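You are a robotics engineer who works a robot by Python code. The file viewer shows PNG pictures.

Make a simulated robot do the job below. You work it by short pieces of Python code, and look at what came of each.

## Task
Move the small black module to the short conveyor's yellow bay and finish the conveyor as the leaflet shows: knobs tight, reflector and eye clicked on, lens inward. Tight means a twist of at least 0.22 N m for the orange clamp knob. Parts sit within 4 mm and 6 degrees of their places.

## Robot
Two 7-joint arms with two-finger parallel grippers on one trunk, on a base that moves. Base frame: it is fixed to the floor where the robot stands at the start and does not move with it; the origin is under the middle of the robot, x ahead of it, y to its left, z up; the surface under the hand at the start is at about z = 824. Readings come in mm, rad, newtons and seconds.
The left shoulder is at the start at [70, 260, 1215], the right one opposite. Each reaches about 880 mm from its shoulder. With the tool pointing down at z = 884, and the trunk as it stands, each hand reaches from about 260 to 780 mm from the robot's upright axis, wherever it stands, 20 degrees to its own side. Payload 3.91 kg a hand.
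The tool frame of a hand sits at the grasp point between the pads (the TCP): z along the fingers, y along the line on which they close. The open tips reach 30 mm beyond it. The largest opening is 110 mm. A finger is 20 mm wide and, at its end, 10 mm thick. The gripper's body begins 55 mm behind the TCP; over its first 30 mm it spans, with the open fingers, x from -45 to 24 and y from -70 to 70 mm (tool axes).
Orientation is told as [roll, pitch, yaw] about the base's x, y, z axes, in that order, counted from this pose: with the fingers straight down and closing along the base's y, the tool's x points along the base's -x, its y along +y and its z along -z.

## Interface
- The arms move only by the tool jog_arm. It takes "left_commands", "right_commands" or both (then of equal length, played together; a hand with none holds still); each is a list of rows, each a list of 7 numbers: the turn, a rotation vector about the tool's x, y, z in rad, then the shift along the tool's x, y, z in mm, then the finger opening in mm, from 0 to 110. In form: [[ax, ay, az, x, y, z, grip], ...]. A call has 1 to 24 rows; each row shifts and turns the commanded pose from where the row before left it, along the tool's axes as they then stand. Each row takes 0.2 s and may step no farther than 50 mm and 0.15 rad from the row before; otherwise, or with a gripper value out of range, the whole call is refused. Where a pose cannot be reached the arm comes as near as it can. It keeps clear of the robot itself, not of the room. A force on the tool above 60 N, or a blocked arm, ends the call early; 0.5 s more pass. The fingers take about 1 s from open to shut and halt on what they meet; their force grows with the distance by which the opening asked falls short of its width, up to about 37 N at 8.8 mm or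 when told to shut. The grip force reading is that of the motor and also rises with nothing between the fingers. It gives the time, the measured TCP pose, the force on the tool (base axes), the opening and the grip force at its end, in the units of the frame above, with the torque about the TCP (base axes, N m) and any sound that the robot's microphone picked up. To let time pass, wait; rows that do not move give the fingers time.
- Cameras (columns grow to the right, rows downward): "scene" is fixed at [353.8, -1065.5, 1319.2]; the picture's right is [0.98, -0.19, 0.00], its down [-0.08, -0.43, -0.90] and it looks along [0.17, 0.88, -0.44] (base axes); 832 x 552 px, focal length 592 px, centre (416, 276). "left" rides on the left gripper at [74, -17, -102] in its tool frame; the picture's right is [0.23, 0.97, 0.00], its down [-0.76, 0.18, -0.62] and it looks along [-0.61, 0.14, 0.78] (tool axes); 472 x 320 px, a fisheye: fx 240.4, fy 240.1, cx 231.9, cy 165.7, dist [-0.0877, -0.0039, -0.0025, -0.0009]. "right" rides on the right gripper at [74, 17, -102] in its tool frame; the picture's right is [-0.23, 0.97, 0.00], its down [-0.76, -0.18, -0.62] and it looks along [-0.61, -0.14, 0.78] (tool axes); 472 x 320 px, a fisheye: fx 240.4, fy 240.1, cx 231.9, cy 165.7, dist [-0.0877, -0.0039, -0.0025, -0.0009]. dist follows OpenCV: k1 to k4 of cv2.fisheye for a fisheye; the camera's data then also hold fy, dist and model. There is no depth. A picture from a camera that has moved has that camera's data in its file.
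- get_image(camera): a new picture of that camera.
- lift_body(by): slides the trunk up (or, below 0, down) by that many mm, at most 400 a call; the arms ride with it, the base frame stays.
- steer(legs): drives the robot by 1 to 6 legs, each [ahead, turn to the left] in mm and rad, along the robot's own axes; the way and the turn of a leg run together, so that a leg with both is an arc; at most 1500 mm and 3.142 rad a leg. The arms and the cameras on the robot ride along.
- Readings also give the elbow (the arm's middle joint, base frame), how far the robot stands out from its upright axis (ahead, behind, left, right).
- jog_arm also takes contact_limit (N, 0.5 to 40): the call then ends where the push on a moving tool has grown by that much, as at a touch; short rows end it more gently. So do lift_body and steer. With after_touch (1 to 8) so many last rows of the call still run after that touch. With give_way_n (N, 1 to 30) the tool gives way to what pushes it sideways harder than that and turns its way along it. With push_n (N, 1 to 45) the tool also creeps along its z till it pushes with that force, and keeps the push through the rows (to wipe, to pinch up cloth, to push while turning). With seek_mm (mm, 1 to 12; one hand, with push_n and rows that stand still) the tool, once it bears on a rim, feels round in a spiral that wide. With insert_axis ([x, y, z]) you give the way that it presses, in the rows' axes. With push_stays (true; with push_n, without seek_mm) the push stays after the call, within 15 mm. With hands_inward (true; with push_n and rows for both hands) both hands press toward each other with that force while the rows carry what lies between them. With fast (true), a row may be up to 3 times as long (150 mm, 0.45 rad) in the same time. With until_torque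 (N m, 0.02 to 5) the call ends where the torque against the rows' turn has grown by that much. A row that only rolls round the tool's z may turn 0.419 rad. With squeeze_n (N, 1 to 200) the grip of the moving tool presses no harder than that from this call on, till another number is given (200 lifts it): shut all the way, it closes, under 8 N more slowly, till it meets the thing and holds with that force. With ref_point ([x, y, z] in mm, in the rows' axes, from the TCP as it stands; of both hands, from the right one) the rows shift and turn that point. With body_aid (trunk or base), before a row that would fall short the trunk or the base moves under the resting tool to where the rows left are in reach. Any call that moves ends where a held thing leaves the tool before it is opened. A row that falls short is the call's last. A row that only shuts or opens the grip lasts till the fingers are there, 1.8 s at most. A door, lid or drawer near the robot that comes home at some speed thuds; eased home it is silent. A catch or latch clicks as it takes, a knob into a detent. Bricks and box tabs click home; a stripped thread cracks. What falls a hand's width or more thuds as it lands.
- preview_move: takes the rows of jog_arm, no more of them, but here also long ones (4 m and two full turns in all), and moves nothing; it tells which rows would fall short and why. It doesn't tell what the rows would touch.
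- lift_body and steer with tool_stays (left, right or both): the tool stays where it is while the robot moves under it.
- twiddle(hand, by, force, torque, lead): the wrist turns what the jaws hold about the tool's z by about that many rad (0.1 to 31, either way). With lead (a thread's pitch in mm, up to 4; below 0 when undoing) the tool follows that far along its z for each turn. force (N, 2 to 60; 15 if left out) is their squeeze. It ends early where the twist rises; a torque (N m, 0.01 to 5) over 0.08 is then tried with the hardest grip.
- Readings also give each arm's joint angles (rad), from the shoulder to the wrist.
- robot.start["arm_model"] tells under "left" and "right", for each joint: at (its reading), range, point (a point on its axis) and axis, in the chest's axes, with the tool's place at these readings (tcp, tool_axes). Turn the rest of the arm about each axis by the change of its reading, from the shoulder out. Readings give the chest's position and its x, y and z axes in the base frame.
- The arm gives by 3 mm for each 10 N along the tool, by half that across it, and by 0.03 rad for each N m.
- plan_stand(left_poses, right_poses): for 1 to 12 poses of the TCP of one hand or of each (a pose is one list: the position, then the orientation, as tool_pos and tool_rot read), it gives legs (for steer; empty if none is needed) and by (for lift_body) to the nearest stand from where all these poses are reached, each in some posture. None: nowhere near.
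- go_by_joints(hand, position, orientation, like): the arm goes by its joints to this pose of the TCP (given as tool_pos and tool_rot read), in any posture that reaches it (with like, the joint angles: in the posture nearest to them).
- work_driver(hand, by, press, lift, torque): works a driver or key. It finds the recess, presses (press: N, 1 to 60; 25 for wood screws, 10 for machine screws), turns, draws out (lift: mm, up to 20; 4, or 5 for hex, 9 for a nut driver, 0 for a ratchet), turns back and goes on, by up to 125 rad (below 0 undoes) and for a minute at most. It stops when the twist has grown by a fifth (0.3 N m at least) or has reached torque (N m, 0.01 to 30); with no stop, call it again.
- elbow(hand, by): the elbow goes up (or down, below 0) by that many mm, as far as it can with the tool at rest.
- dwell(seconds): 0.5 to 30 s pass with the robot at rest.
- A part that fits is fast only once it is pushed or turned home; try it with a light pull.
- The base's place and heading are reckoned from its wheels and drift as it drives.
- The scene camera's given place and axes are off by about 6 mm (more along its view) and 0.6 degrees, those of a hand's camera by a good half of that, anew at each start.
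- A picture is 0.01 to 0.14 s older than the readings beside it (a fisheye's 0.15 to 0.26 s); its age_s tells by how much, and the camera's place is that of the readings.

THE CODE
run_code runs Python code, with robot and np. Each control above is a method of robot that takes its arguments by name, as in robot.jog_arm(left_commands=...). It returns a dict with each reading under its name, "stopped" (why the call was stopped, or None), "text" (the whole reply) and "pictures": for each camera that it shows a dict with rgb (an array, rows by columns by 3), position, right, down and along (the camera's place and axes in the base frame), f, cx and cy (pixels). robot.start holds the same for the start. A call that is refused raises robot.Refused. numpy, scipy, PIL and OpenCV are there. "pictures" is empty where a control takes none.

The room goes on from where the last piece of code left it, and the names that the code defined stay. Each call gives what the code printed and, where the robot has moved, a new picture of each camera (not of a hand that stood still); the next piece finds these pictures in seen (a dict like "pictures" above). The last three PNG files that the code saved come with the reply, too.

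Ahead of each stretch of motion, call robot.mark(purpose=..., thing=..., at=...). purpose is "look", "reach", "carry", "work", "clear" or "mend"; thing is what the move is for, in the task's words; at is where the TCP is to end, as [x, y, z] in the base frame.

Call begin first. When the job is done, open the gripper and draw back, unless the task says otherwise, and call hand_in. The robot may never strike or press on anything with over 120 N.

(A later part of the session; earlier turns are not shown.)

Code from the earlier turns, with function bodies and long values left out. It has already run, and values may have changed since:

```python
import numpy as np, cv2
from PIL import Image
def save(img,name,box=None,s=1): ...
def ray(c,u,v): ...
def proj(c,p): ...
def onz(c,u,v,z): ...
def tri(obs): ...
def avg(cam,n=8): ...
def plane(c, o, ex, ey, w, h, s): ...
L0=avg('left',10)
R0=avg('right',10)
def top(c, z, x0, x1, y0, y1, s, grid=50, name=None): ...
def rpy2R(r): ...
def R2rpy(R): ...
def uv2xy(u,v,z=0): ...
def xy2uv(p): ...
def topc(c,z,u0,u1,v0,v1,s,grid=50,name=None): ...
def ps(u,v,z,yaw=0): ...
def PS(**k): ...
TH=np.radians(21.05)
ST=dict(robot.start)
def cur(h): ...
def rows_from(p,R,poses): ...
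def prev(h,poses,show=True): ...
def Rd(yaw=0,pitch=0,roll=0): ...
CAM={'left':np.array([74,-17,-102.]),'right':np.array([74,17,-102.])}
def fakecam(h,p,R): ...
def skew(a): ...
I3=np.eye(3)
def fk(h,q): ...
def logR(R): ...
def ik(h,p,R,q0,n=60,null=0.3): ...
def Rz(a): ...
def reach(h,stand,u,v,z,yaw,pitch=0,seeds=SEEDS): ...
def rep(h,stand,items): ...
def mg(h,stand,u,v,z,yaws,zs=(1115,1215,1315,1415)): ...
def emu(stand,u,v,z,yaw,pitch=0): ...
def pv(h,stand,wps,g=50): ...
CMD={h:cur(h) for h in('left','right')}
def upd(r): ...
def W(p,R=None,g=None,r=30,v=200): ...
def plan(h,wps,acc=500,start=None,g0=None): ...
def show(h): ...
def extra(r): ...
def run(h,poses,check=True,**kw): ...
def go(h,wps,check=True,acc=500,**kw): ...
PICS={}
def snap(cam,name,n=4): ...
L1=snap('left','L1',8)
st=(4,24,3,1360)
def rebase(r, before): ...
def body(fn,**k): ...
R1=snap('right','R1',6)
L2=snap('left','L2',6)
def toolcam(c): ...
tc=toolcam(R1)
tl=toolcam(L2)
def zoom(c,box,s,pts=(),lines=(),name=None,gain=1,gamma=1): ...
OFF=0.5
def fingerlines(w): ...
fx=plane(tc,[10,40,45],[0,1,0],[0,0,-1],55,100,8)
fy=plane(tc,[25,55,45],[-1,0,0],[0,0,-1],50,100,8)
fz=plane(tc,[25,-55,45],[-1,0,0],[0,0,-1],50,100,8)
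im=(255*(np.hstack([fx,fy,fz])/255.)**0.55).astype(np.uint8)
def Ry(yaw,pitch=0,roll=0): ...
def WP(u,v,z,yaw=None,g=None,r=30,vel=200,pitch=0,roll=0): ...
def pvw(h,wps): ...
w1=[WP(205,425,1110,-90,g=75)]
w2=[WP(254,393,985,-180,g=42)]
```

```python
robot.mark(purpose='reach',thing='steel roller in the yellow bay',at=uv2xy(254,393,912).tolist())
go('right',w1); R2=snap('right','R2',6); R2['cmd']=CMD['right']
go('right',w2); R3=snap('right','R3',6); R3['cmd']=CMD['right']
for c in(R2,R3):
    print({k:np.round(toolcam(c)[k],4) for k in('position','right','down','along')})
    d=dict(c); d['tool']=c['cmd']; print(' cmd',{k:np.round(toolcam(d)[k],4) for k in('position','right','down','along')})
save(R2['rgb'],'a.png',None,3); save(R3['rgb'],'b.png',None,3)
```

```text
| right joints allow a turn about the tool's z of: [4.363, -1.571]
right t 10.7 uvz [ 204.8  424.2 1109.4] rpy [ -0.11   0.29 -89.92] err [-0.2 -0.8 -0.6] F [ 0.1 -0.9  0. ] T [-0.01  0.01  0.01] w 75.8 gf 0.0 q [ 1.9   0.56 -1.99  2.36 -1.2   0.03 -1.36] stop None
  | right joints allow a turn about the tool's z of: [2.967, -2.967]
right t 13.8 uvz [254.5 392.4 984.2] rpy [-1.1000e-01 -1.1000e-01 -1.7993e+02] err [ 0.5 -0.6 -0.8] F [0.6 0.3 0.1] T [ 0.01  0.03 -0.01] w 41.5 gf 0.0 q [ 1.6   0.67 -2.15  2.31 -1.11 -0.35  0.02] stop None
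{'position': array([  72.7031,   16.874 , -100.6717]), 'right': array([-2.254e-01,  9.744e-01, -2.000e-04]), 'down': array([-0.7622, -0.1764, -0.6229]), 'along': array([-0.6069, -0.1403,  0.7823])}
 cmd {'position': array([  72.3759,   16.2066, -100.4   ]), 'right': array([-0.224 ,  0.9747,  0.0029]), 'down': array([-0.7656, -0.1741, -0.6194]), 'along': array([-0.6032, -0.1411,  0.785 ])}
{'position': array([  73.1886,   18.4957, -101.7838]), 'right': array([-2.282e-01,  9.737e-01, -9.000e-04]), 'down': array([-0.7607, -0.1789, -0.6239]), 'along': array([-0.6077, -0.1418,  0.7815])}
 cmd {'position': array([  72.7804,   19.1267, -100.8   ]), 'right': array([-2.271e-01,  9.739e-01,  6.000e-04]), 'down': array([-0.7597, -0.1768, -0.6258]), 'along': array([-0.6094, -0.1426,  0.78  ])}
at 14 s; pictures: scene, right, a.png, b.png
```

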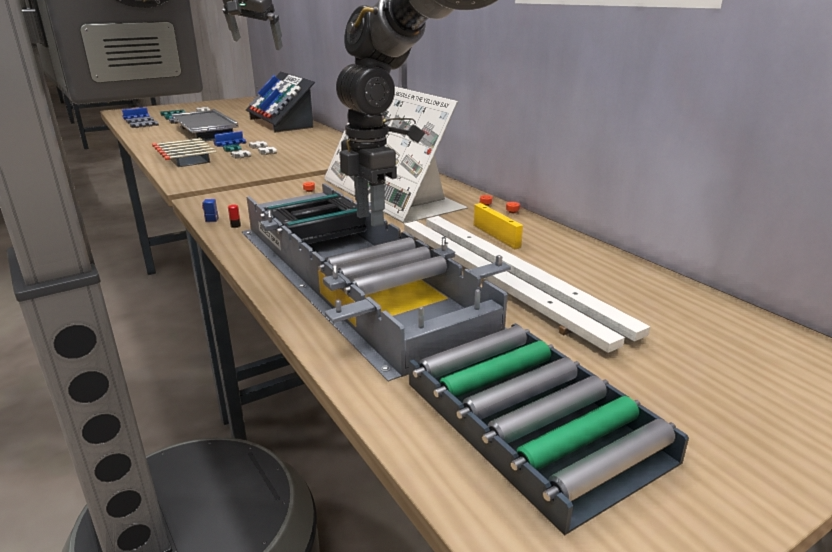

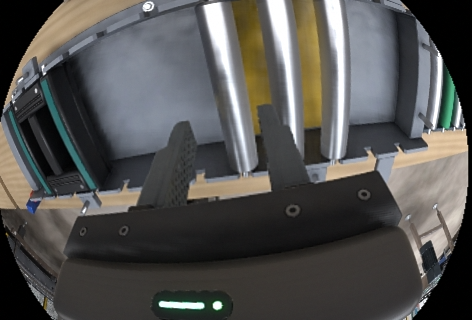

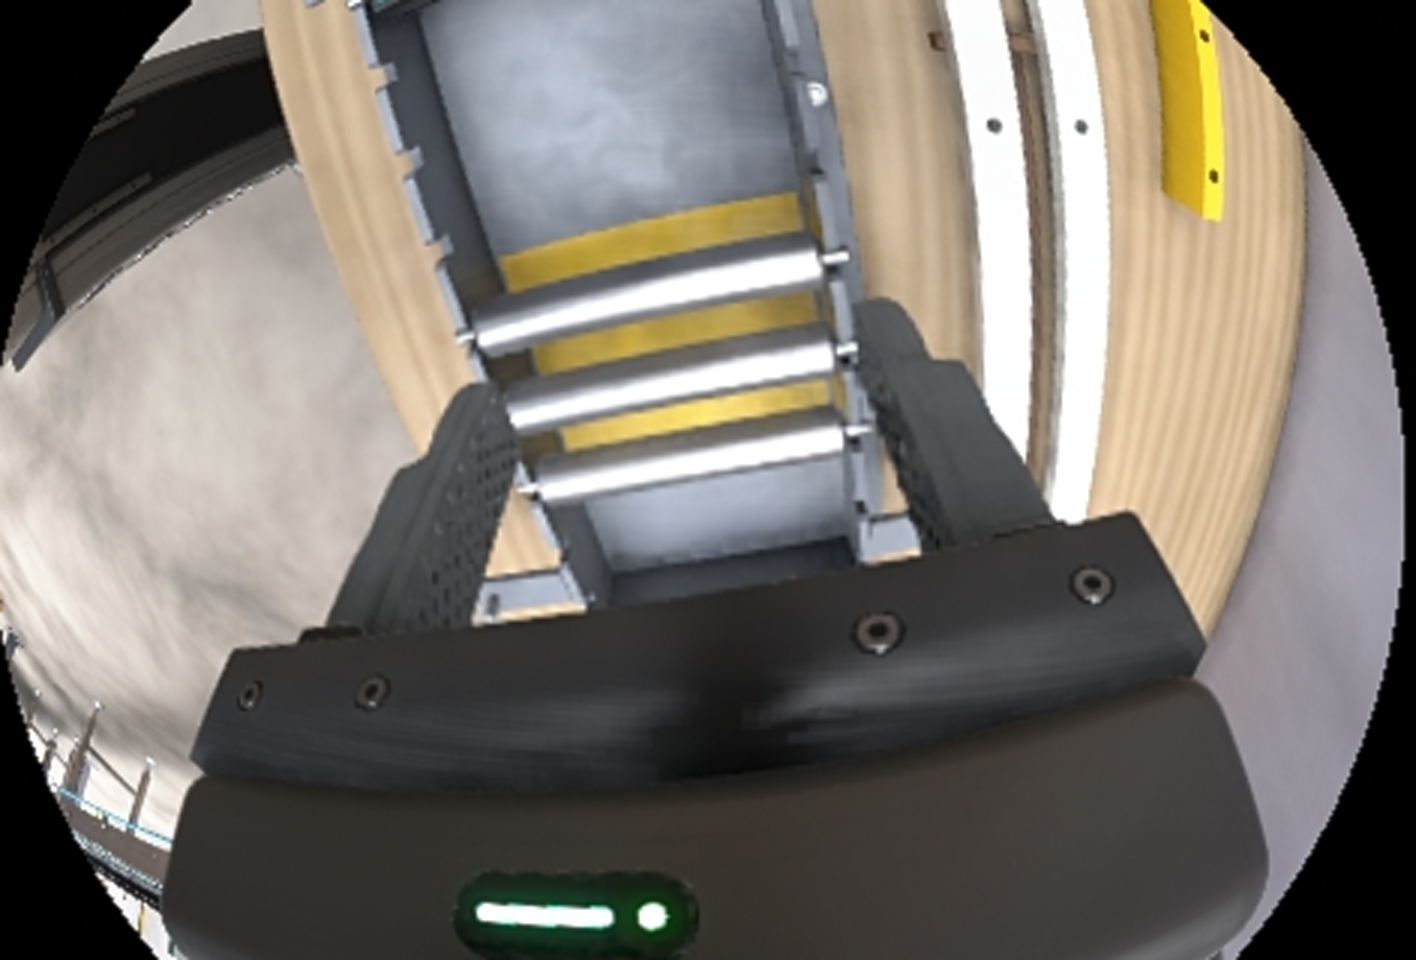

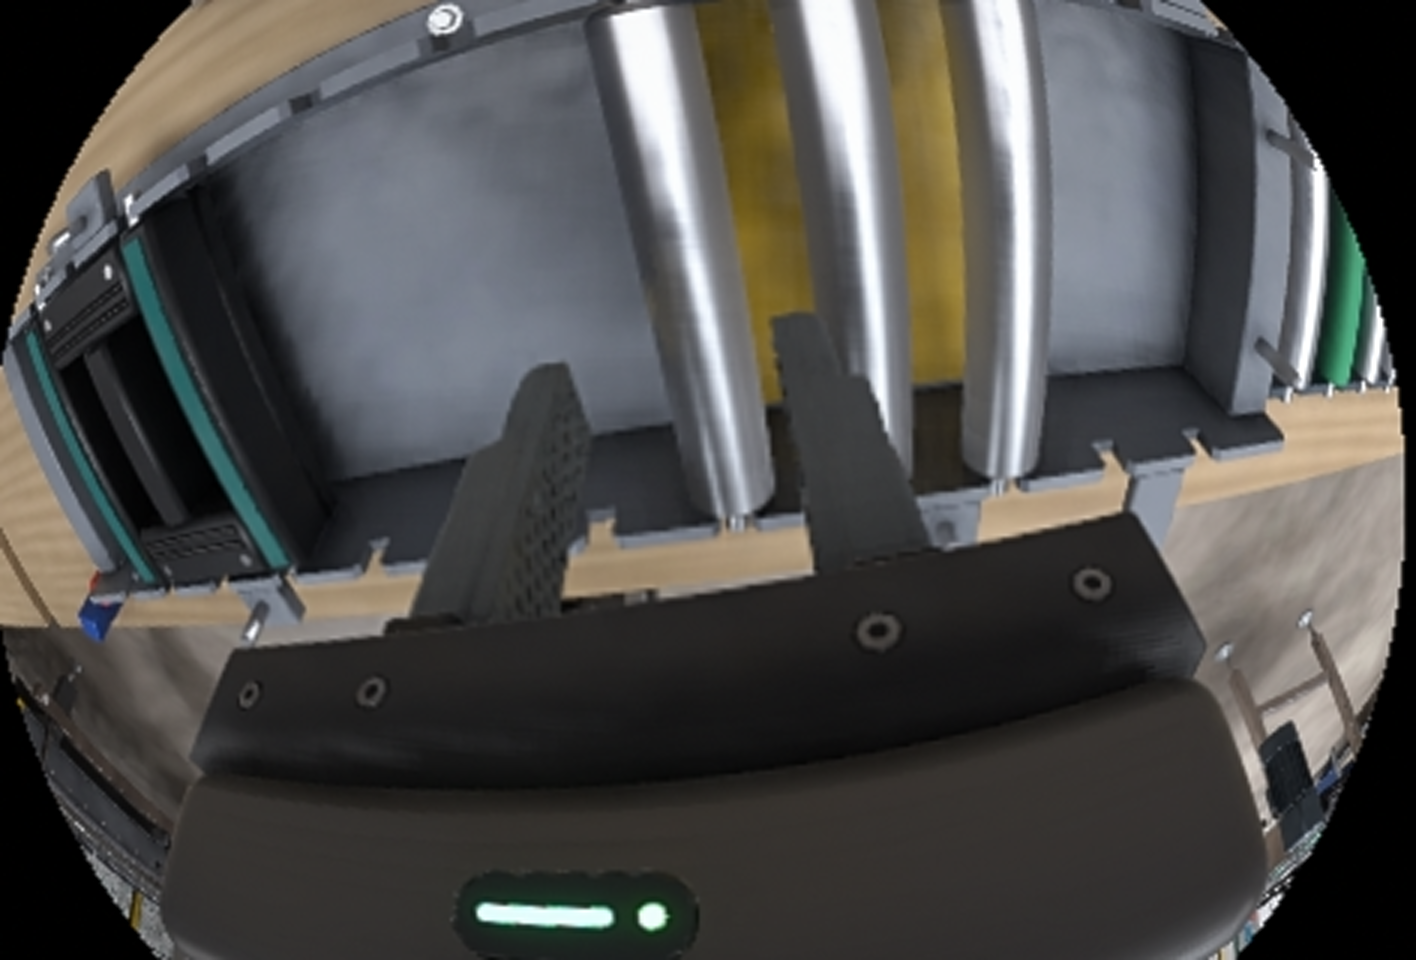

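```python
zoom(R3,(290,120,440,200),10,name='a.png',gamma=0.7)
zoom(R3,(70,140,270,220),7,name='b.png',gamma=0.7)
a=zoom(R2,(110,0,190,140),8,gamma=0.7); b=zoom(R2,(240,0,320,140),8,gamma=0.7); Image.fromarray(np.hstack([a,b])).save('c.png')
```

```text
at 14 s; pictures: a.png, b.png, c.png
```

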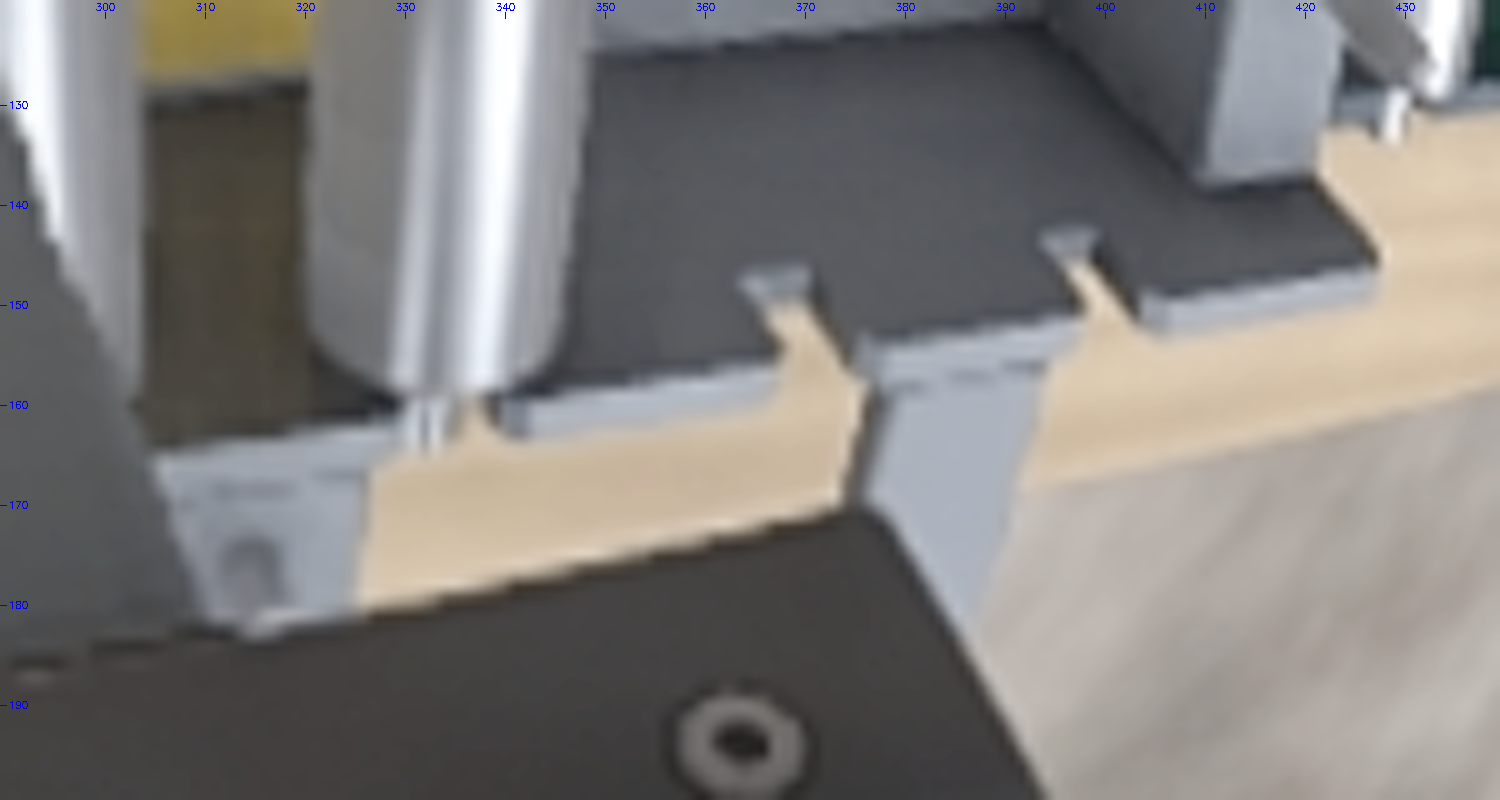

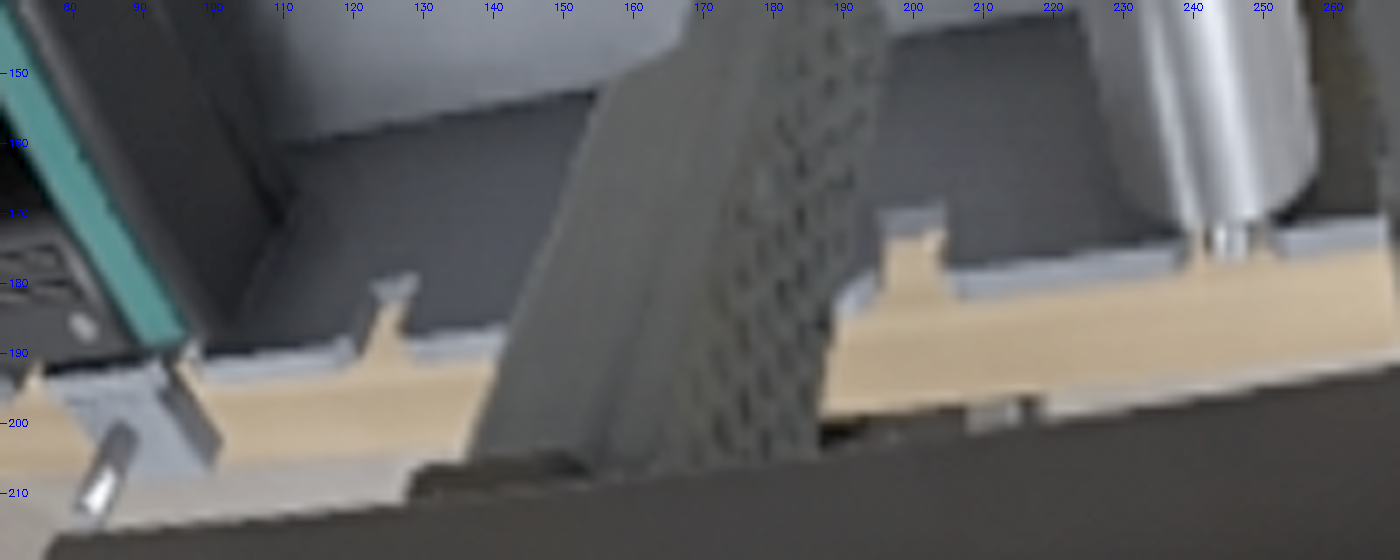

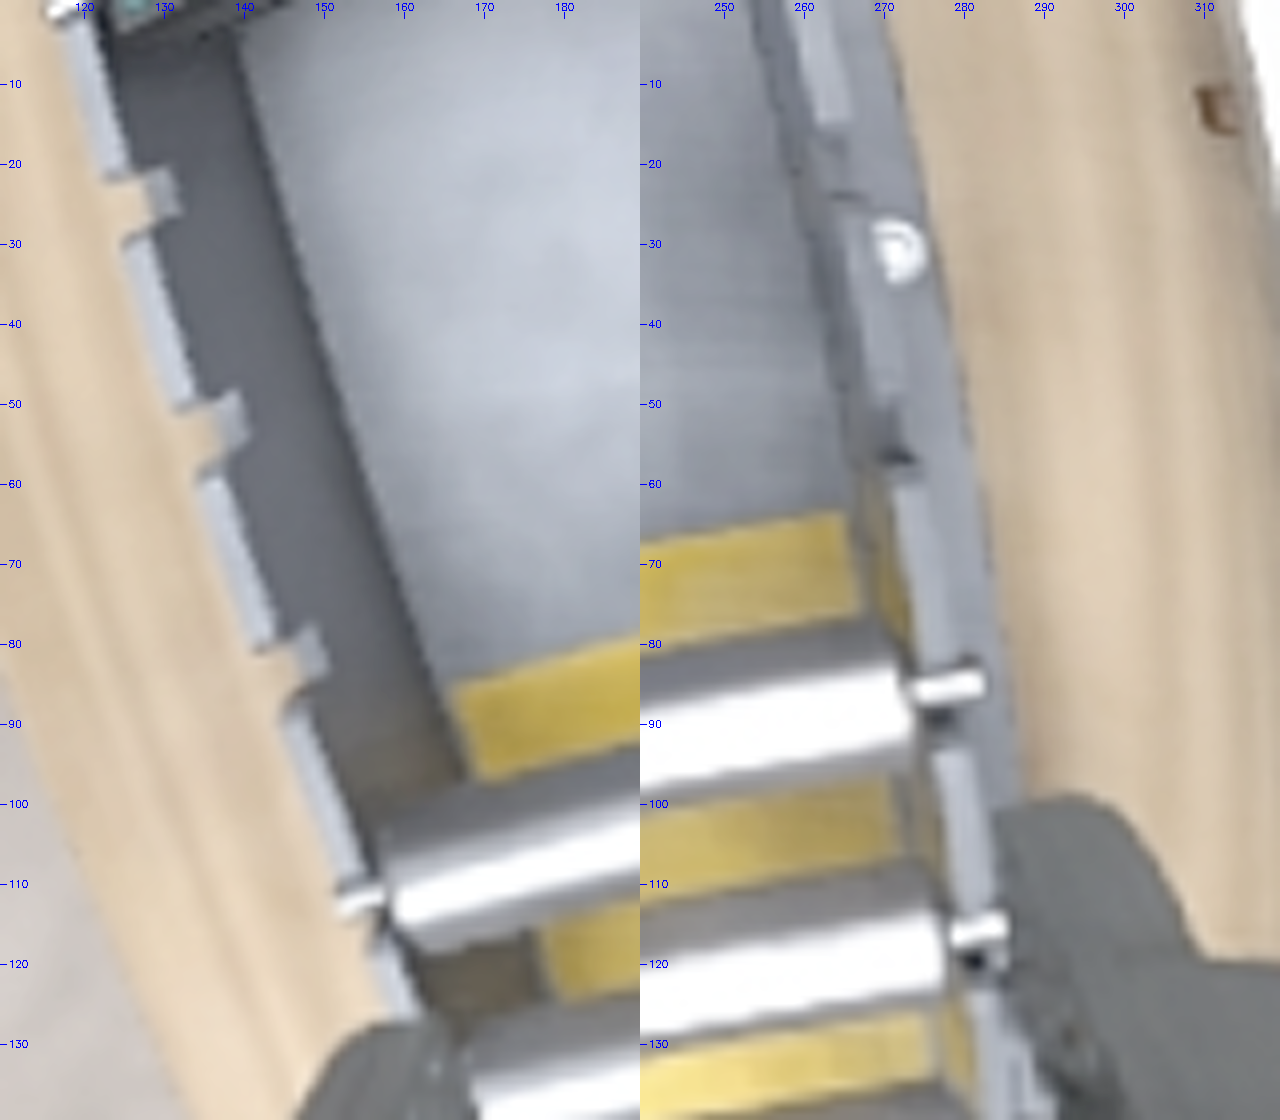

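```python
from scipy.optimize import least_squares
from scipy.ndimage import map_coordinates, gaussian_filter
def orth(M): U,_,Vt=np.linalg.svd(M); return U@Vt
MNT={'right':orth(np.array([[-0.227,0.974,0],[-0.7612,-0.1775,-0.6237],[-0.6074,-0.1416,0.7816]]).T),
     'left':orth(np.array([[0.227,0.974,0],[-0.7612,0.1775,-0.6237],[-0.6074,0.1416,0.7816]]).T)}
def expR(w):
    a=np.linalg.norm(w)
    if a<1e-12: return I3
    K=skew(np.asarray(w)/a); return I3+np.sin(a)*K+(1-np.cos(a))*K@K
def bestpose(c):
    if 'best' in c: return c['best']
    h=c['hand']; p,R=c['tool']; Rc=orth(np.array([c['right'],c['down'],c['along']]).T)@MNT[h].T; pc=c['position']-Rc@CAM[h]
    c['best']=(p*0.7+pc*0.3,expR(0.5*logR(Rc@R.T))@R); return c['best']
PAR={}; PRI={}
def par(n,v,s): PAR[n]=np.atleast_1d(np.array(v,float)); PRI[n]=(PAR[n].copy(),np.broadcast_to(np.array(s,float),PAR[n].shape).copy())
for h in('left','right'): par('cam_'+h,[0]*6,[3,3,3,.006,.006,.006])
par('cam_scene',[0]*6,[7,7,7,.012,.012,.012])
par('stand0',[0,0,0],[6,6,.02]); par('stand1',[0,0,0],[1e-3,1e-3,1e-6])
def standT(Q,k):
    # odometry frame of stand k -> world (= frame of stand 1); uvz offsets, turn about the conveyor's middle
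    d=Q['stand%d'%k]; R=Rz(d[2]); c0=uv2xy(180,390,0); return R,c0-R@c0+uv2xy(d[0],d[1],0)
def toolw(name,Q=None):
    Q=Q or PAR; c=PICS[name]; p,R=bestpose(c); d=Q['pic_'+name]; Rs,ts=standT(Q,c['stand'])
    return Rs@(p+d[:3])+ts,Rs@expR(d[3:])@R
def cam(name,Q=None,tool=False):
    Q=Q or PAR; c=PICS[name]; o=dict(c)
    if 'hand' not in c:
        d=Q['cam_scene']; M=expR(d[3:])@orth(np.array([c['right'],c['down'],c['along']]).T); o['position']=c['position']+d[:3]
    else:
        h=c['hand']; d=Q['cam_'+h]; p,R=(np.zeros(3),I3) if tool else toolw(name,Q)
        M=R@expR(d[3:])@MNT[h]; o['position']=p+R@(CAM[h]+d[:3])
    o['right'],o['down'],o['along']=M.T; return o
def reg(name,stand):
    PICS[name]['stand']=stand
    if 'hand' in PICS[name]: par('pic_'+name,[0]*6,[.5,.5,.5,.001,.001,.001])
for n,k in dict(L0=0,R0=0,L1=0,R1=1,R2=1,R3=1,S1=1).items(): reg(n,k)
par('conv',[-96,393,0,895],[20,20,.05,10])   # u of slot 1, v of the middle line, turn, z of the wall top
par('hw',[87,93],[3,3]); par('slot',[5,7.5,14,4],[1,1.5,3,2]); par('fing',[10,30,10],[.5,.5,1])
def CV(Q,a,b,dz=0):
    u,v,t,z=Q['conv']; a,b,dz=np.broadcast_arrays(a,b,dz)
    return np.stack([uv2xy(1,0)[i]*(u+a*np.cos(t)-b*np.sin(t))+uv2xy(0,1)[i]*(v+a*np.sin(t)+b*np.cos(t)) for i in(0,1)]+[z+dz],-1)
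def toCV(p,Q=None):
    u,v,t,z=(Q or PAR)['conv']; q=xy2uv(p)-[u,v,z]; return np.array([q[0]*np.cos(t)+q[1]*np.sin(t),-q[0]*np.sin(t)+q[1]*np.cos(t),q[2]])
def sb(k,s): return lambda Q:CV(Q,50*(k-1),s*Q['hw'].mean(),-Q['slot'][2])
def tt(k,s): return lambda Q:CV(Q,50*(k-1)+25,s*Q['hw'].mean(),0)
def free(n,init=None):
    if n not in PAR: par(n,uv2xy(*init),50)
    return lambda Q:Q[n]
def t3(x,y): return ((x-1)/3,(y-1)/3)
PO=[('R3',sb(11,-1),(367.1,148)),('R3',sb(12,-1),(396.3,143.8)),('R3',tt(10,-1),(354,159.5)),('R3',sb(7,-1),(199.8,171.1)),('R3',sb(5,-1),(126.1,180.6)),
('R2',sb(5,-1),(129.75,23.5)),('R2',sb(6,-1),(138.25,51.4)),('R2',sb(7,-1),(148.25,80.75)),('R2',tt(5,-1),(129.5,39.5)),('R2',tt(6,-1),(139.25,69.5)),('R2',tt(7,1),(274.75,70.75)),('R2',tt(6,1),(268.25,37.6)),('R2',tt(8,1),(280.1,103.25)),
('R2',free('scrFM',(180,500,828)),(271.75,30.75)),('R3',free('scrFM'),t3(445,20)),
('R2',free('rAL',(205,595,855)),t3(994,126)),('R2',free('rBL',(205,650,855)),t3(1081,127)),('R1',free('rAL'),t3(686,373)),('R1',free('rBL'),t3(699,429)),
('R2',free('stL',(145,730,890)),t3(1205,36)),('R2',free('stR',(245,730,890)),t3(1214,176)),('R1',free('stL'),t3(802,520)),('R1',free('stR'),t3(695,528)),
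('R1',free('modNL',(-35,320,900)),t3(953,29)),('R1',free('modNR',(35,320,900)),t3(857,29)),('R1',free('modFL',(-35,470,900)),t3(972,219)),('R1',free('modFR',(35,470,900)),t3(883,226)),
('R3',free('modNR'),(81.6,186)),('R3',free('modFR'),t3(107,272)),('R3',free('modFL'),t3(47,326))]
def ft(s,x): return lambda Q,w:np.array([x*Q['fing'][0],s*w/2,Q['fing'][1]])
PF=[('R1',ft(1,1),(310.5,96.8)),('R1',ft(1,-1),(312.5,124.3)),('R1',ft(-1,1),(142.2,132.3)),('R1',ft(-1,-1),(152,153.5)),
('R3',ft(1,1),t3(773,317)),('R3',ft(-1,1),t3(567,363)),('R3',ft(-1,-1),t3(592,433)),('R2',ft(-1,1),t3(488,384)),('R2',ft(1,1),t3(853,302))]
EO=[]  # edge observations: (picture, fn(Q,cam)->points, target px, normals, sigma, in tool frame)
def solve(keys=None,po=None,pf=None,eo=None,verbose=True,psig=0.6):
    keys=keys or list(PAR); po=PO if po is None else po; pf=PF if pf is None else pf; eo=EO if eo is None else eo
    sz=[len(PAR[k]) for k in keys]; sc=np.concatenate([PRI[k][1] for k in keys]); m=np.concatenate([PRI[k][0] for k in keys])
    def unpack(x):
        Q=dict(PAR); v=m+x*sc; i=0
        for k,n in zip(keys,sz): Q[k]=v[i:i+n]; i+=n
        return Q
    def rob(r): return r/np.sqrt(np.sqrt(1+(r/2)**2))
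    def f(x):
        Q=unpack(x); C={}
        def gc(n,t=False):
            if (n,t) not in C: C[n,t]=cam(n,Q,t)
            return C[n,t]
        r=[x]
        for n,fn,uv in po: r.append(rob((proj(gc(n),fn(Q))-uv)/psig))
        for n,fn,uv in pf: r.append(rob((proj(gc(n,True),fn(Q,PICS[n]['w']))-uv)/psig))
        for n,fn,uv,nn,sg,t in eo:
            c=gc(n,t); r.append(rob(((proj(c,fn(Q,c))-uv)*nn).sum(1)/0.35)*0.35/sg)
        return np.concatenate(r)
    x0=(np.concatenate([PAR[k] for k in keys])-m)/sc
    s=least_squares(f,x0,method='lm',max_nfev=20*len(x0),diff_step=None,xtol=1e-5,ftol=1e-5); PAR.update(unpack(s.x))
    sd=np.sqrt(np.diag(np.linalg.inv(s.jac.T@s.jac)))*sc; i=0; SD={}
    for k,n in zip(keys,sz): SD[k]=sd[i:i+n]; i+=n
    if verbose: print('cost',round(s.cost,1),'n',len(s.fun)-len(x0))
    return SD
np.set_printoptions(suppress=True,precision=3,linewidth=200)
SD=solve()
for k in('cam_right','conv','hw','slot','fing','pic_R1','pic_R2','pic_R3'): print(k,PAR[k],'+-',SD[k])
for k in('scrFM','rAL','rBL','stL','stR','modNL','modNR','modFL','modFR'): print(k,xy2uv(PAR[k]).round(1))
print([(n,(proj(cam(n),fn(PAR))-uv).round(1).tolist()) for n,fn,uv in PO])
print([(n,(proj(cam(n,tool=True),fn(PAR,PICS[n]['w']))-uv).round(1).tolist()) for n,fn,uv in PF])
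```

```text
cost 50.2 n 78
cam_right [-4.747  2.713  2.433 -0.003 -0.001 -0.004] +- [0.482 0.419 0.661 0.002 0.002 0.003]
conv [-94.922 399.218  -0.029 894.474] +- [0.624 1.546 0.004 1.42 ]
hw [88.822 94.822] +- [2.171 2.171]
slot [ 5.    7.5  15.09  4.  ] +- [1.    1.5   1.121 2.   ]
fing [ 9.389 29.93  10.   ] +- [0.185 0.493 1.   ]
pic_R1 [ 0.26   0.245  0.074  0.    -0.    -0.   ] +- [0.485 0.484 0.496 0.001 0.001 0.001]
pic_R2 [-0.381  0.513  0.124  0.     0.    -0.001] +- [0.466 0.437 0.474 0.001 0.001 0.001]
pic_R3 [ 0.119 -0.762 -0.192  0.    -0.     0.001] +- [0.474 0.451 0.479 0.001 0.001 0.001]
scrFM [183.2 500.1 803.3]
rAL [201.6 583.6 862.7]
rBL [201.5 637.8 864.9]
stL [126.9 730.6 892.6]
stR [222.3 730.  882.9]
modNL [-30.5 320.8 898.4]
modNR [ 36.3 322.2 892.1]
modFL [-33.7 475.8 885.9]
modFR [ 37.4 473.8 888. ]
[('R3', [-0.2, -0.4]), ('R3', [0.0, -0.9]), ('R3', [0.5, -1.3]), ('R3', [0.3, 2.4]), ('R3', [0.8, 3.8]), ('R2', [0.2, -0.9]), ('R2', [-0.4, -0.5]), ('R2', [-1.3, -0.9]), ('R2', [0.2, -1.4]), ('R2', [-0.5, -1.5]), ('R2', [0.0, 1.1]), ('R2', [1.0, 0.5]), ('R2', [-1.0, 0.7]), ('R2', [-0.7, 0.1]), ('R3', [-0.2, -0.5]), ('R2', [0.1, 0.1]), ('R2', [0.0, -0.0]), ('R1', [0.1, -0.2]), ('R1', [-0.0, -0.0]), ('R2', [0.1, -0.2]), ('R2', [0.1, -0.0]), ('R1', [-0.3, -0.0]), ('R1', [-0.0, -0.1]), ('R1', [0.0, -0.0]), ('R1', [0.4, 0.6]), ('R1', [0.2, 1.0]), ('R1', [0.1, 0.3]), ('R3', [0.5, 0.1]), ('R3', [0.2, 0.1]), ('R3', [0.8, 0.3])]
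[('R1', [-0.0, 0.2]), ('R1', [-0.1, -1.0]), ('R1', [-0.8, 0.0]), ('R1', [-0.0, 1.0]), ('R3', [-1.8, 0.4]), ('R3', [0.0, -0.7]), ('R3', [0.6, 0.5]), ('R2', [1.5, -1.4]), ('R2', [-0.3, 0.6])]
at 14 s; pictures: none, as the robot has not moved
```

```python
def wall_lines(Q=None):
    Q=Q or PAR; sw,cw,dp,cd=Q['slot']; L=[]
    prof=[(-60,0)]
    for k in range(12): a=50*k; prof+=[(a-cw,0),(a-sw,-cd),(a-sw,-dp),(a+sw,-dp),(a+sw,-cd),(a+cw,0)]
    prof+=[(610,0)]; prof=np.array(prof)
    for s in(1,-1): L.append(CV(Q,prof[:,0],s*Q['hw'][0],prof[:,1]))
    return L
for n,f in zip(('R1','R2','R3'),'abc'):
    zoom(cam(n),(0,0,472,240),3,lines=wall_lines(),pts=[fn(PAR) for m,fn,uv in PO if m==n],name=f+'.png',gamma=0.8)
```

```text
at 14 s; pictures: a.png, b.png, c.png
```

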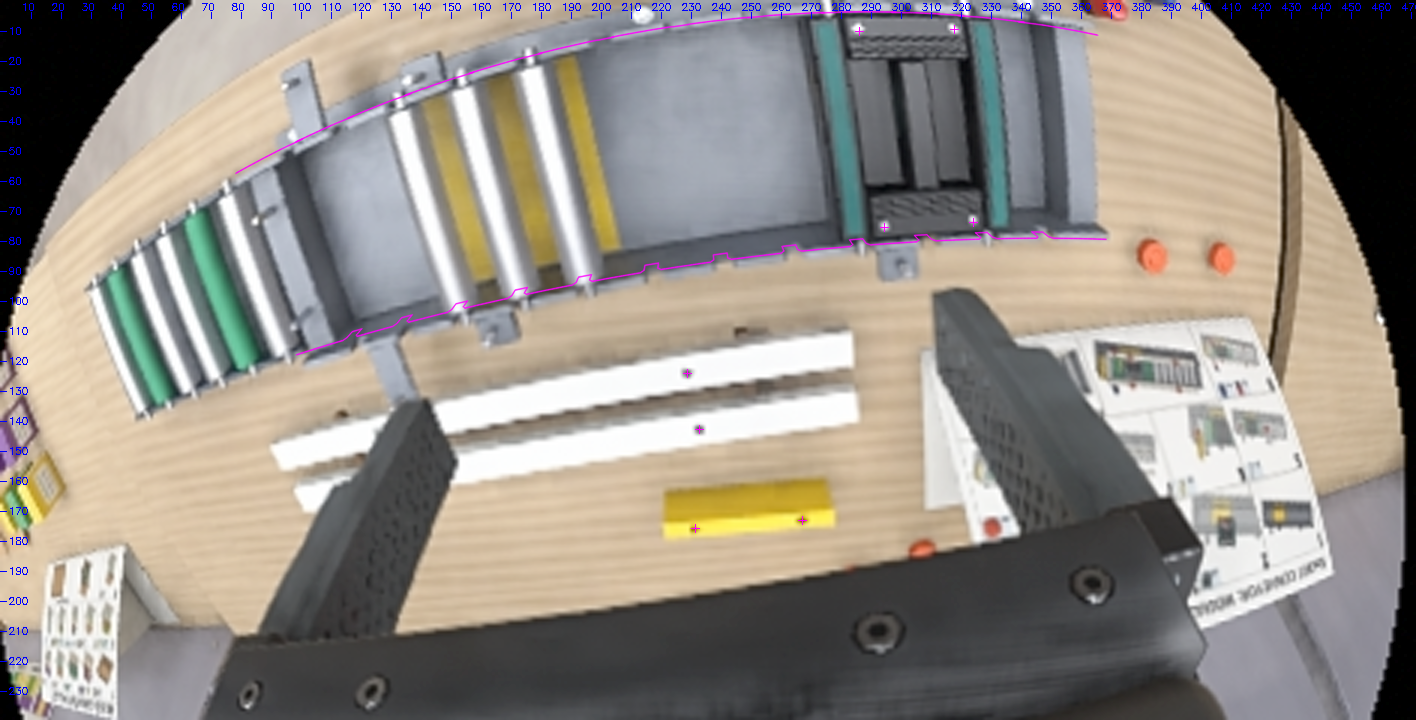

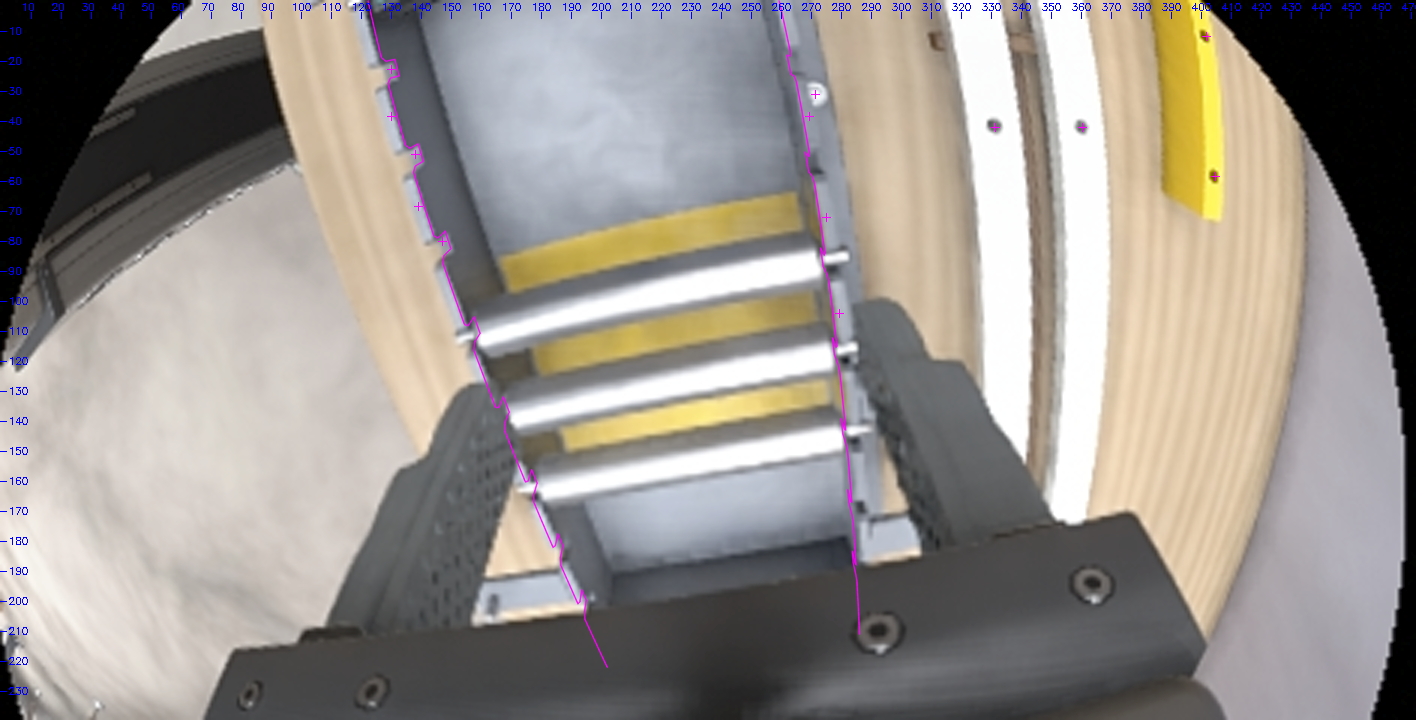

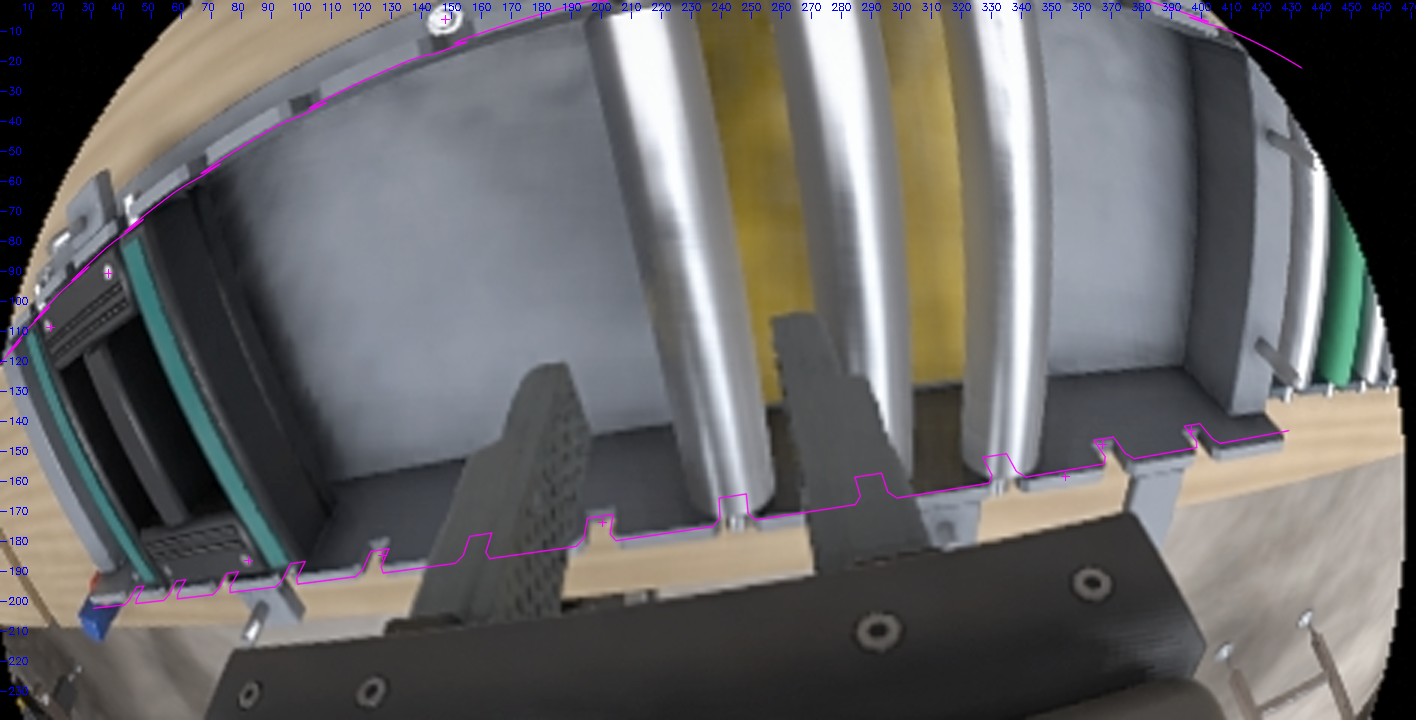

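```python
class Track(dict):
    def __init__(s,d): super().__init__(d); s.used=set()
    def __getitem__(s,k): s.used.add(k); return dict.__getitem__(s,k)
def solve(keys=None,po=None,pf=None,eo=None,verbose=True,psig=0.6,iters=8):
    po=PO if po is None else po; pf=PF if pf is None else pf; eo=EO if eo is None else eo
    B=[]  # blocks: (picture, tool?, residual fn, robust scale px, sigma)
    for n,fn,uv in po: B.append((n,False,(lambda Q,c,fn=fn,uv=uv:proj(c,fn(Q))-uv),1.5,psig))
    for n,fn,uv in pf: B.append((n,True,(lambda Q,c,fn=fn,uv=uv:proj(c,fn(Q,c['w']))-uv),1.5,psig*1.5))
    for n,fn,uv,nn,sg,t in eo: B.append((n,t,(lambda Q,c,fn=fn,uv=uv,nn=nn:((proj(c,fn(Q,c))-uv)*nn).sum(1)),0.6,sg))
    cdep={}; dep=[]
    for n,t,f,_,_ in B:
        if (n,t) not in cdep: T=Track(PAR); cam(n,T,t); cdep[n,t]=T.used
        T=Track(PAR); f(T,cam(n,PAR,t)); dep.append(T.used|cdep[n,t])
    used=set().union(*dep); keys=[k for k in (keys or PAR) if k in used]
    off=np.r_[0,np.cumsum([len(PAR[k]) for k in keys])]; sc=np.concatenate([PRI[k][1] for k in keys]); m=np.concatenate([PRI[k][0] for k in keys])
    for it in range(iters):
        C={k:cam(k[0],PAR,k[1]) for k in cdep}; r=[f(PAR,C[n,t]) for n,t,f,_,_ in B]; ro=np.r_[0,np.cumsum([len(a) for a in r])]
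        J=np.zeros((ro[-1],off[-1]))
        for ki,k in enumerate(keys):
            bs=[i for i in range(len(B)) if k in dep[i]]
            for j in range(len(PAR[k])):
                Q=dict(PAR); Q[k]=PAR[k].copy(); Q[k][j]+=1e-3*sc[off[ki]+j]; C2={}
                for i in bs:
                    n,t,f=B[i][:3]
                    if k in cdep[n,t]:
                        if (n,t) not in C2: C2[n,t]=cam(n,Q,t)
                        c=C2[n,t]
                    else: c=C[n,t]
                    J[ro[i]:ro[i+1],off[ki]+j]=(f(Q,c)-r[i])/1e-3
        w=np.concatenate([1/b[4]**2/(1+(a/b[3])**2) for a,b in zip(r,B)]); rr=np.concatenate(r)
        x=(np.concatenate([PAR[k] for k in keys])-m)/sc
        Hs=J.T@(J*w[:,None])+np.eye(len(x)); dx=-np.linalg.solve(Hs,J.T@(w*rr)+x); v=m+(x+dx)*sc
        for ki,k in enumerate(keys): PAR[k]=v[off[ki]:off[ki+1]]
        if np.abs(dx).max()<3e-3: break
    sd=np.sqrt(np.diag(np.linalg.inv(Hs)))*sc
    if verbose: print('it',it,'n',len(rr),'median |r|',np.median(np.abs(rr)).round(3),'prior',(x@x).round(1))
    return {k:sd[off[i]:off[i+1]] for i,k in enumerate(keys)}
SD=solve(iters=25)
for k in('cam_right','conv','hw','slot','fing','pic_R1','pic_R2','pic_R3'): print(k,PAR[k],'+-',SD[k])
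for k in('scrFM','rAL','rBL','stL','stR','modNL','modNR','modFL','modFR'): print(k,xy2uv(PAR[k]).round(1))
print([(n,(proj(cam(n),fn(PAR))-uv).round(1).tolist()) for n,fn,uv in PO])
print([(n,(proj(cam(n,tool=True),fn(PAR,PICS[n]['w']))-uv).round(1).tolist()) for n,fn,uv in PF])
```

```text
it 6 n 78 median |r| 0.35 prior 17.0
cam_right [-4.428  2.83   2.182 -0.003 -0.001 -0.004] +- [0.603 0.489 0.774 0.002 0.002 0.004]
conv [-95.119 398.787  -0.027 895.11 ] +- [0.596 1.634 0.005 1.421]
hw [88.744 94.744] +- [2.164 2.164]
slot [ 5.     7.5   15.129  4.   ] +- [1.    1.5   1.003 2.   ]
fing [ 9.526 29.939 10.   ] +- [0.237 0.493 1.   ]
pic_R1 [ 0.301  0.28   0.093  0.001 -0.    -0.   ] +- [0.485 0.483 0.496 0.001 0.001 0.001]
pic_R2 [-0.498  0.487  0.193  0.     0.    -0.001] +- [0.462 0.435 0.47  0.001 0.001 0.001]
pic_R3 [ 0.196 -0.771 -0.281 -0.    -0.     0.001] +- [0.472 0.449 0.475 0.001 0.001 0.001]
scrFM [183.2 500.4 802.7]
rAL [201.6 583.7 862.7]
rBL [201.4 638.  864.9]
stL [126.8 730.8 892.8]
stR [222.3 730.2 883. ]
modNL [-30.8 320.8 898.5]
modNR [ 35.9 322.2 891.8]
modFL [-34.3 476.2 885.5]
modFR [ 37.  474.2 887.6]
[('R3', [-0.2, -0.3]), ('R3', [0.1, -0.9]), ('R3', [0.5, -1.1]), ('R3', [0.2, 2.8]), ('R3', [0.8, 4.3]), ('R2', [0.1, -0.7]), ('R2', [-0.5, -0.4]), ('R2', [-1.3, -0.7]), ('R2', [0.1, -1.2]), ('R2', [-0.5, -1.3]), ('R2', [0.0, 1.1]), ('R2', [0.9, 0.5]), ('R2', [-1.0, 0.7]), ('R2', [-0.6, 0.1]), ('R3', [-0.2, -0.5]), ('R2', [0.1, 0.1]), ('R2', [0.0, -0.0]), ('R1', [0.1, -0.2]), ('R1', [-0.0, -0.0]), ('R2', [0.1, -0.2]), ('R2', [0.1, -0.0]), ('R1', [-0.3, -0.0]), ('R1', [-0.0, -0.1]), ('R1', [0.0, -0.0]), ('R1', [0.4, 0.6]), ('R1', [0.2, 1.0]), ('R1', [0.1, 0.3]), ('R3', [0.5, 0.2]), ('R3', [0.2, 0.1]), ('R3', [0.8, 0.3])]
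[('R1', [-0.3, 0.2]), ('R1', [-0.4, -0.7]), ('R1', [-0.7, 0.1]), ('R1', [0.2, 1.3]), ('R3', [-2.0, 0.5]), ('R3', [-0.0, -0.7]), ('R3', [0.7, 0.8]), ('R2', [1.5, -1.4]), ('R2', [-0.6, 0.6])]
at 14 s; pictures: none, as the robot has not moved
```

```python
ims=[topc(cam(n),895,-180,540,270,530,2,grid=50) for n in('R1','R2','R3')]
Image.fromarray(np.vstack(ims)).save('a.png')
for n in('R1','R2','R3'):
    c=PICS[n]; print(n,{k:c[k] for k in('f','fy','cx','cy','dist','age_s')}, xy2uv(c['position']), xy2uv(bestpose(c)[0]), np.degrees(R2rpy(bestpose(c)[1])))
```

```text
R1 {'f': 240.4, 'fy': 240.1, 'cx': 231.9, 'cy': 165.7, 'dist': array([-0.088, -0.004, -0.003, -0.001]), 'age_s': 0.236} [ 147.887  305.466 1375.8  ] [ 161.428  380.546 1273.85 ] [ 0.058 -0.016 23.351]
R2 {'f': 240.4, 'fy': 240.1, 'cx': 231.9, 'cy': 165.7, 'dist': array([-0.088, -0.004, -0.003, -0.001]), 'age_s': 0.229} [ 132.624  441.207 1210.4  ] [ 205.212  424.242 1108.976] [ -0.104   0.315 -68.822]
R3 {'f': 240.4, 'fy': 240.1, 'cx': 231.9, 'cy': 165.7, 'dist': array([-0.088, -0.004, -0.003, -0.001]), 'age_s': 0.241} [ 273.127  465.78  1085.8  ] [254.96  392.115 984.141] [  -0.092   -0.128 -158.917]
at 14 s; pictures: a.png
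```

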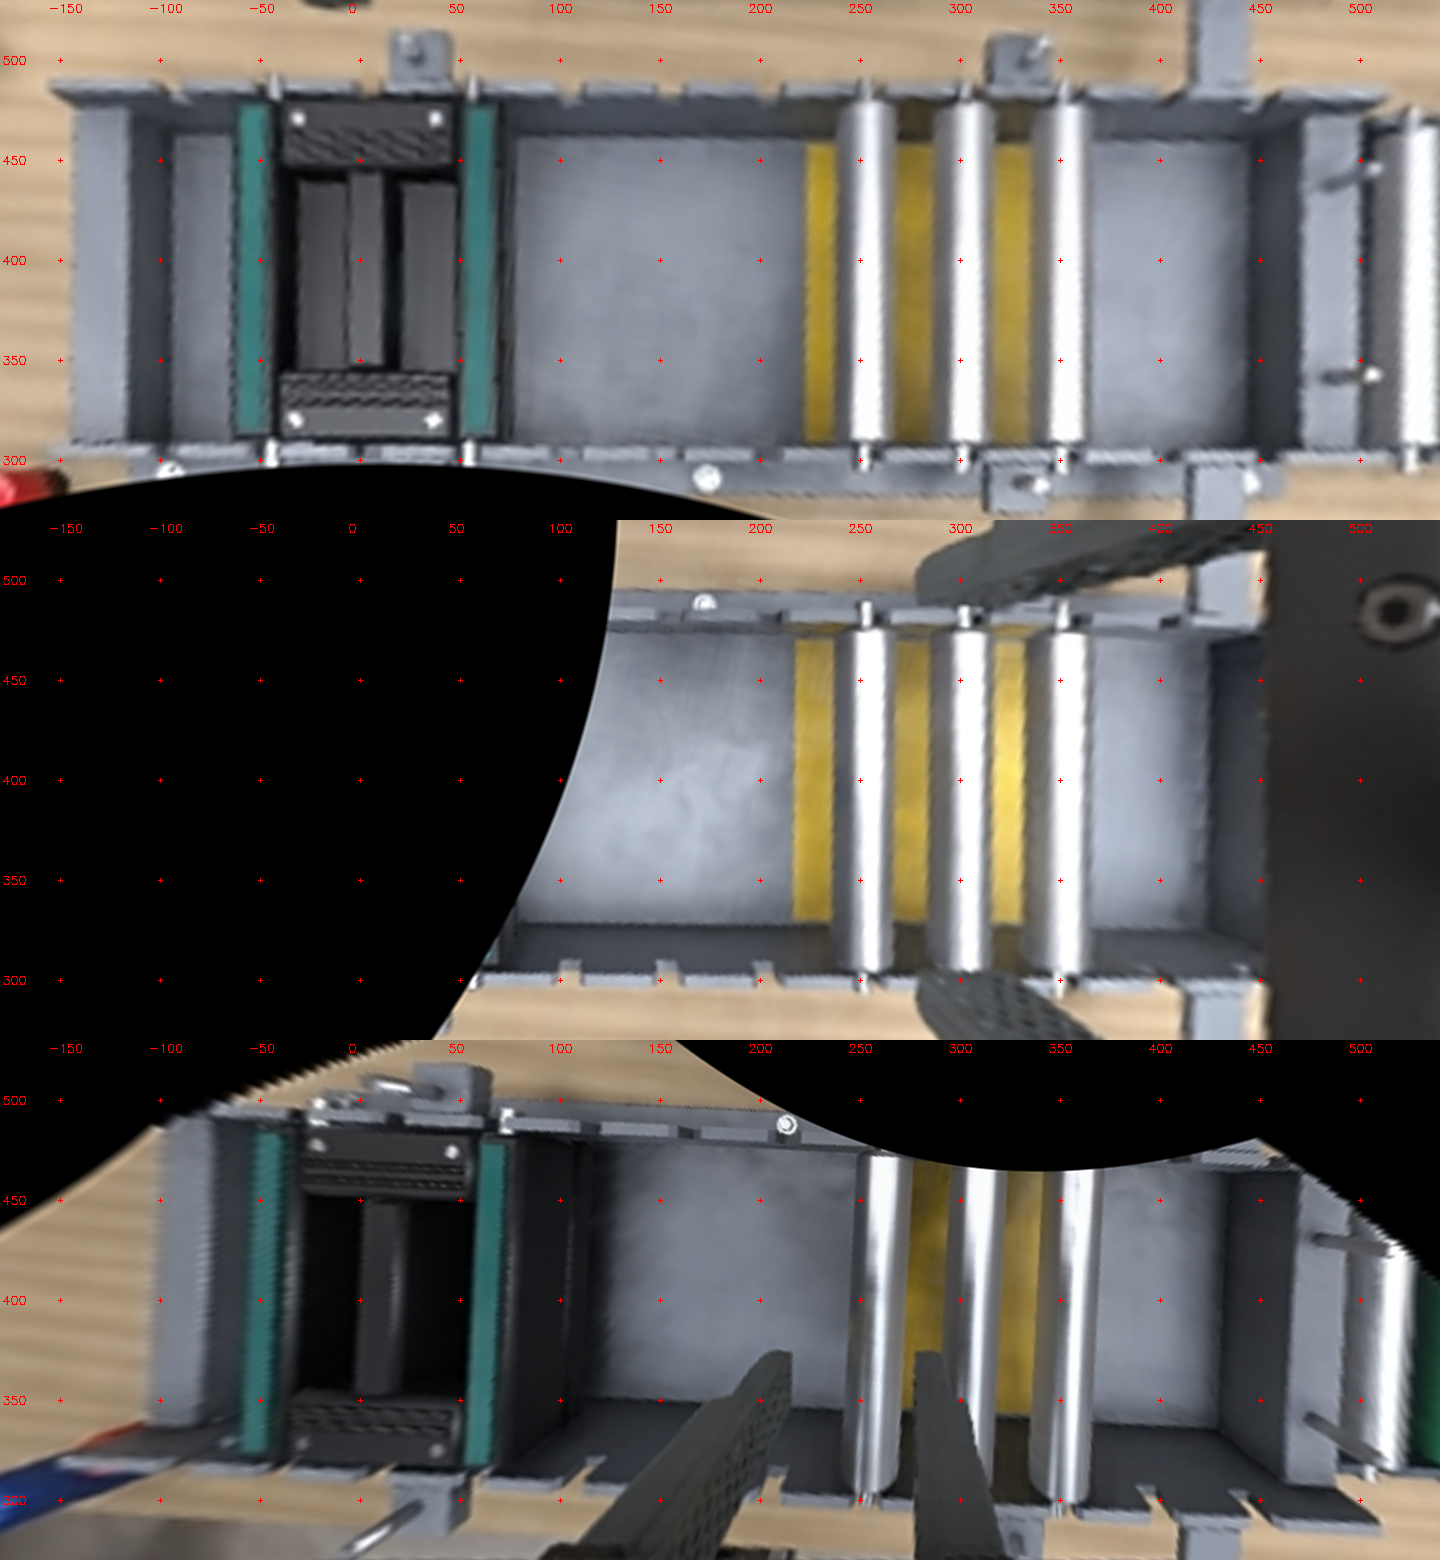

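```python
r=robot.get_image(camera='right'); c=r['pictures']['right']; print(r['text'][:300], c['age_s'])
d=np.abs(c['rgb'].astype(float)-R3['rgb']).mean(); print('diff to R3',d)
if d<3:
    upd(robot.dwell(seconds=0.5)); show('right')
R4=snap('right','R4',6); print('diff',np.abs(R4['rgb'].astype(float)-R3['rgb']).mean()); reg('R4',1)
Image.fromarray(np.vstack([topc(cam(n),895,-180,540,270,530,2,grid=50) for n in('R1','R4')])).save('a.png')
print(xy2uv(R4['position']),np.degrees(R2rpy(bestpose(R4)[1])))
```

```text
taken 0.241
diff to R3 6.138799876412429
diff 3.2493798552259885
[ 273.127  465.78  1085.8  ] [  -0.092   -0.128 -158.917]
at 14 s; pictures: a.png
```

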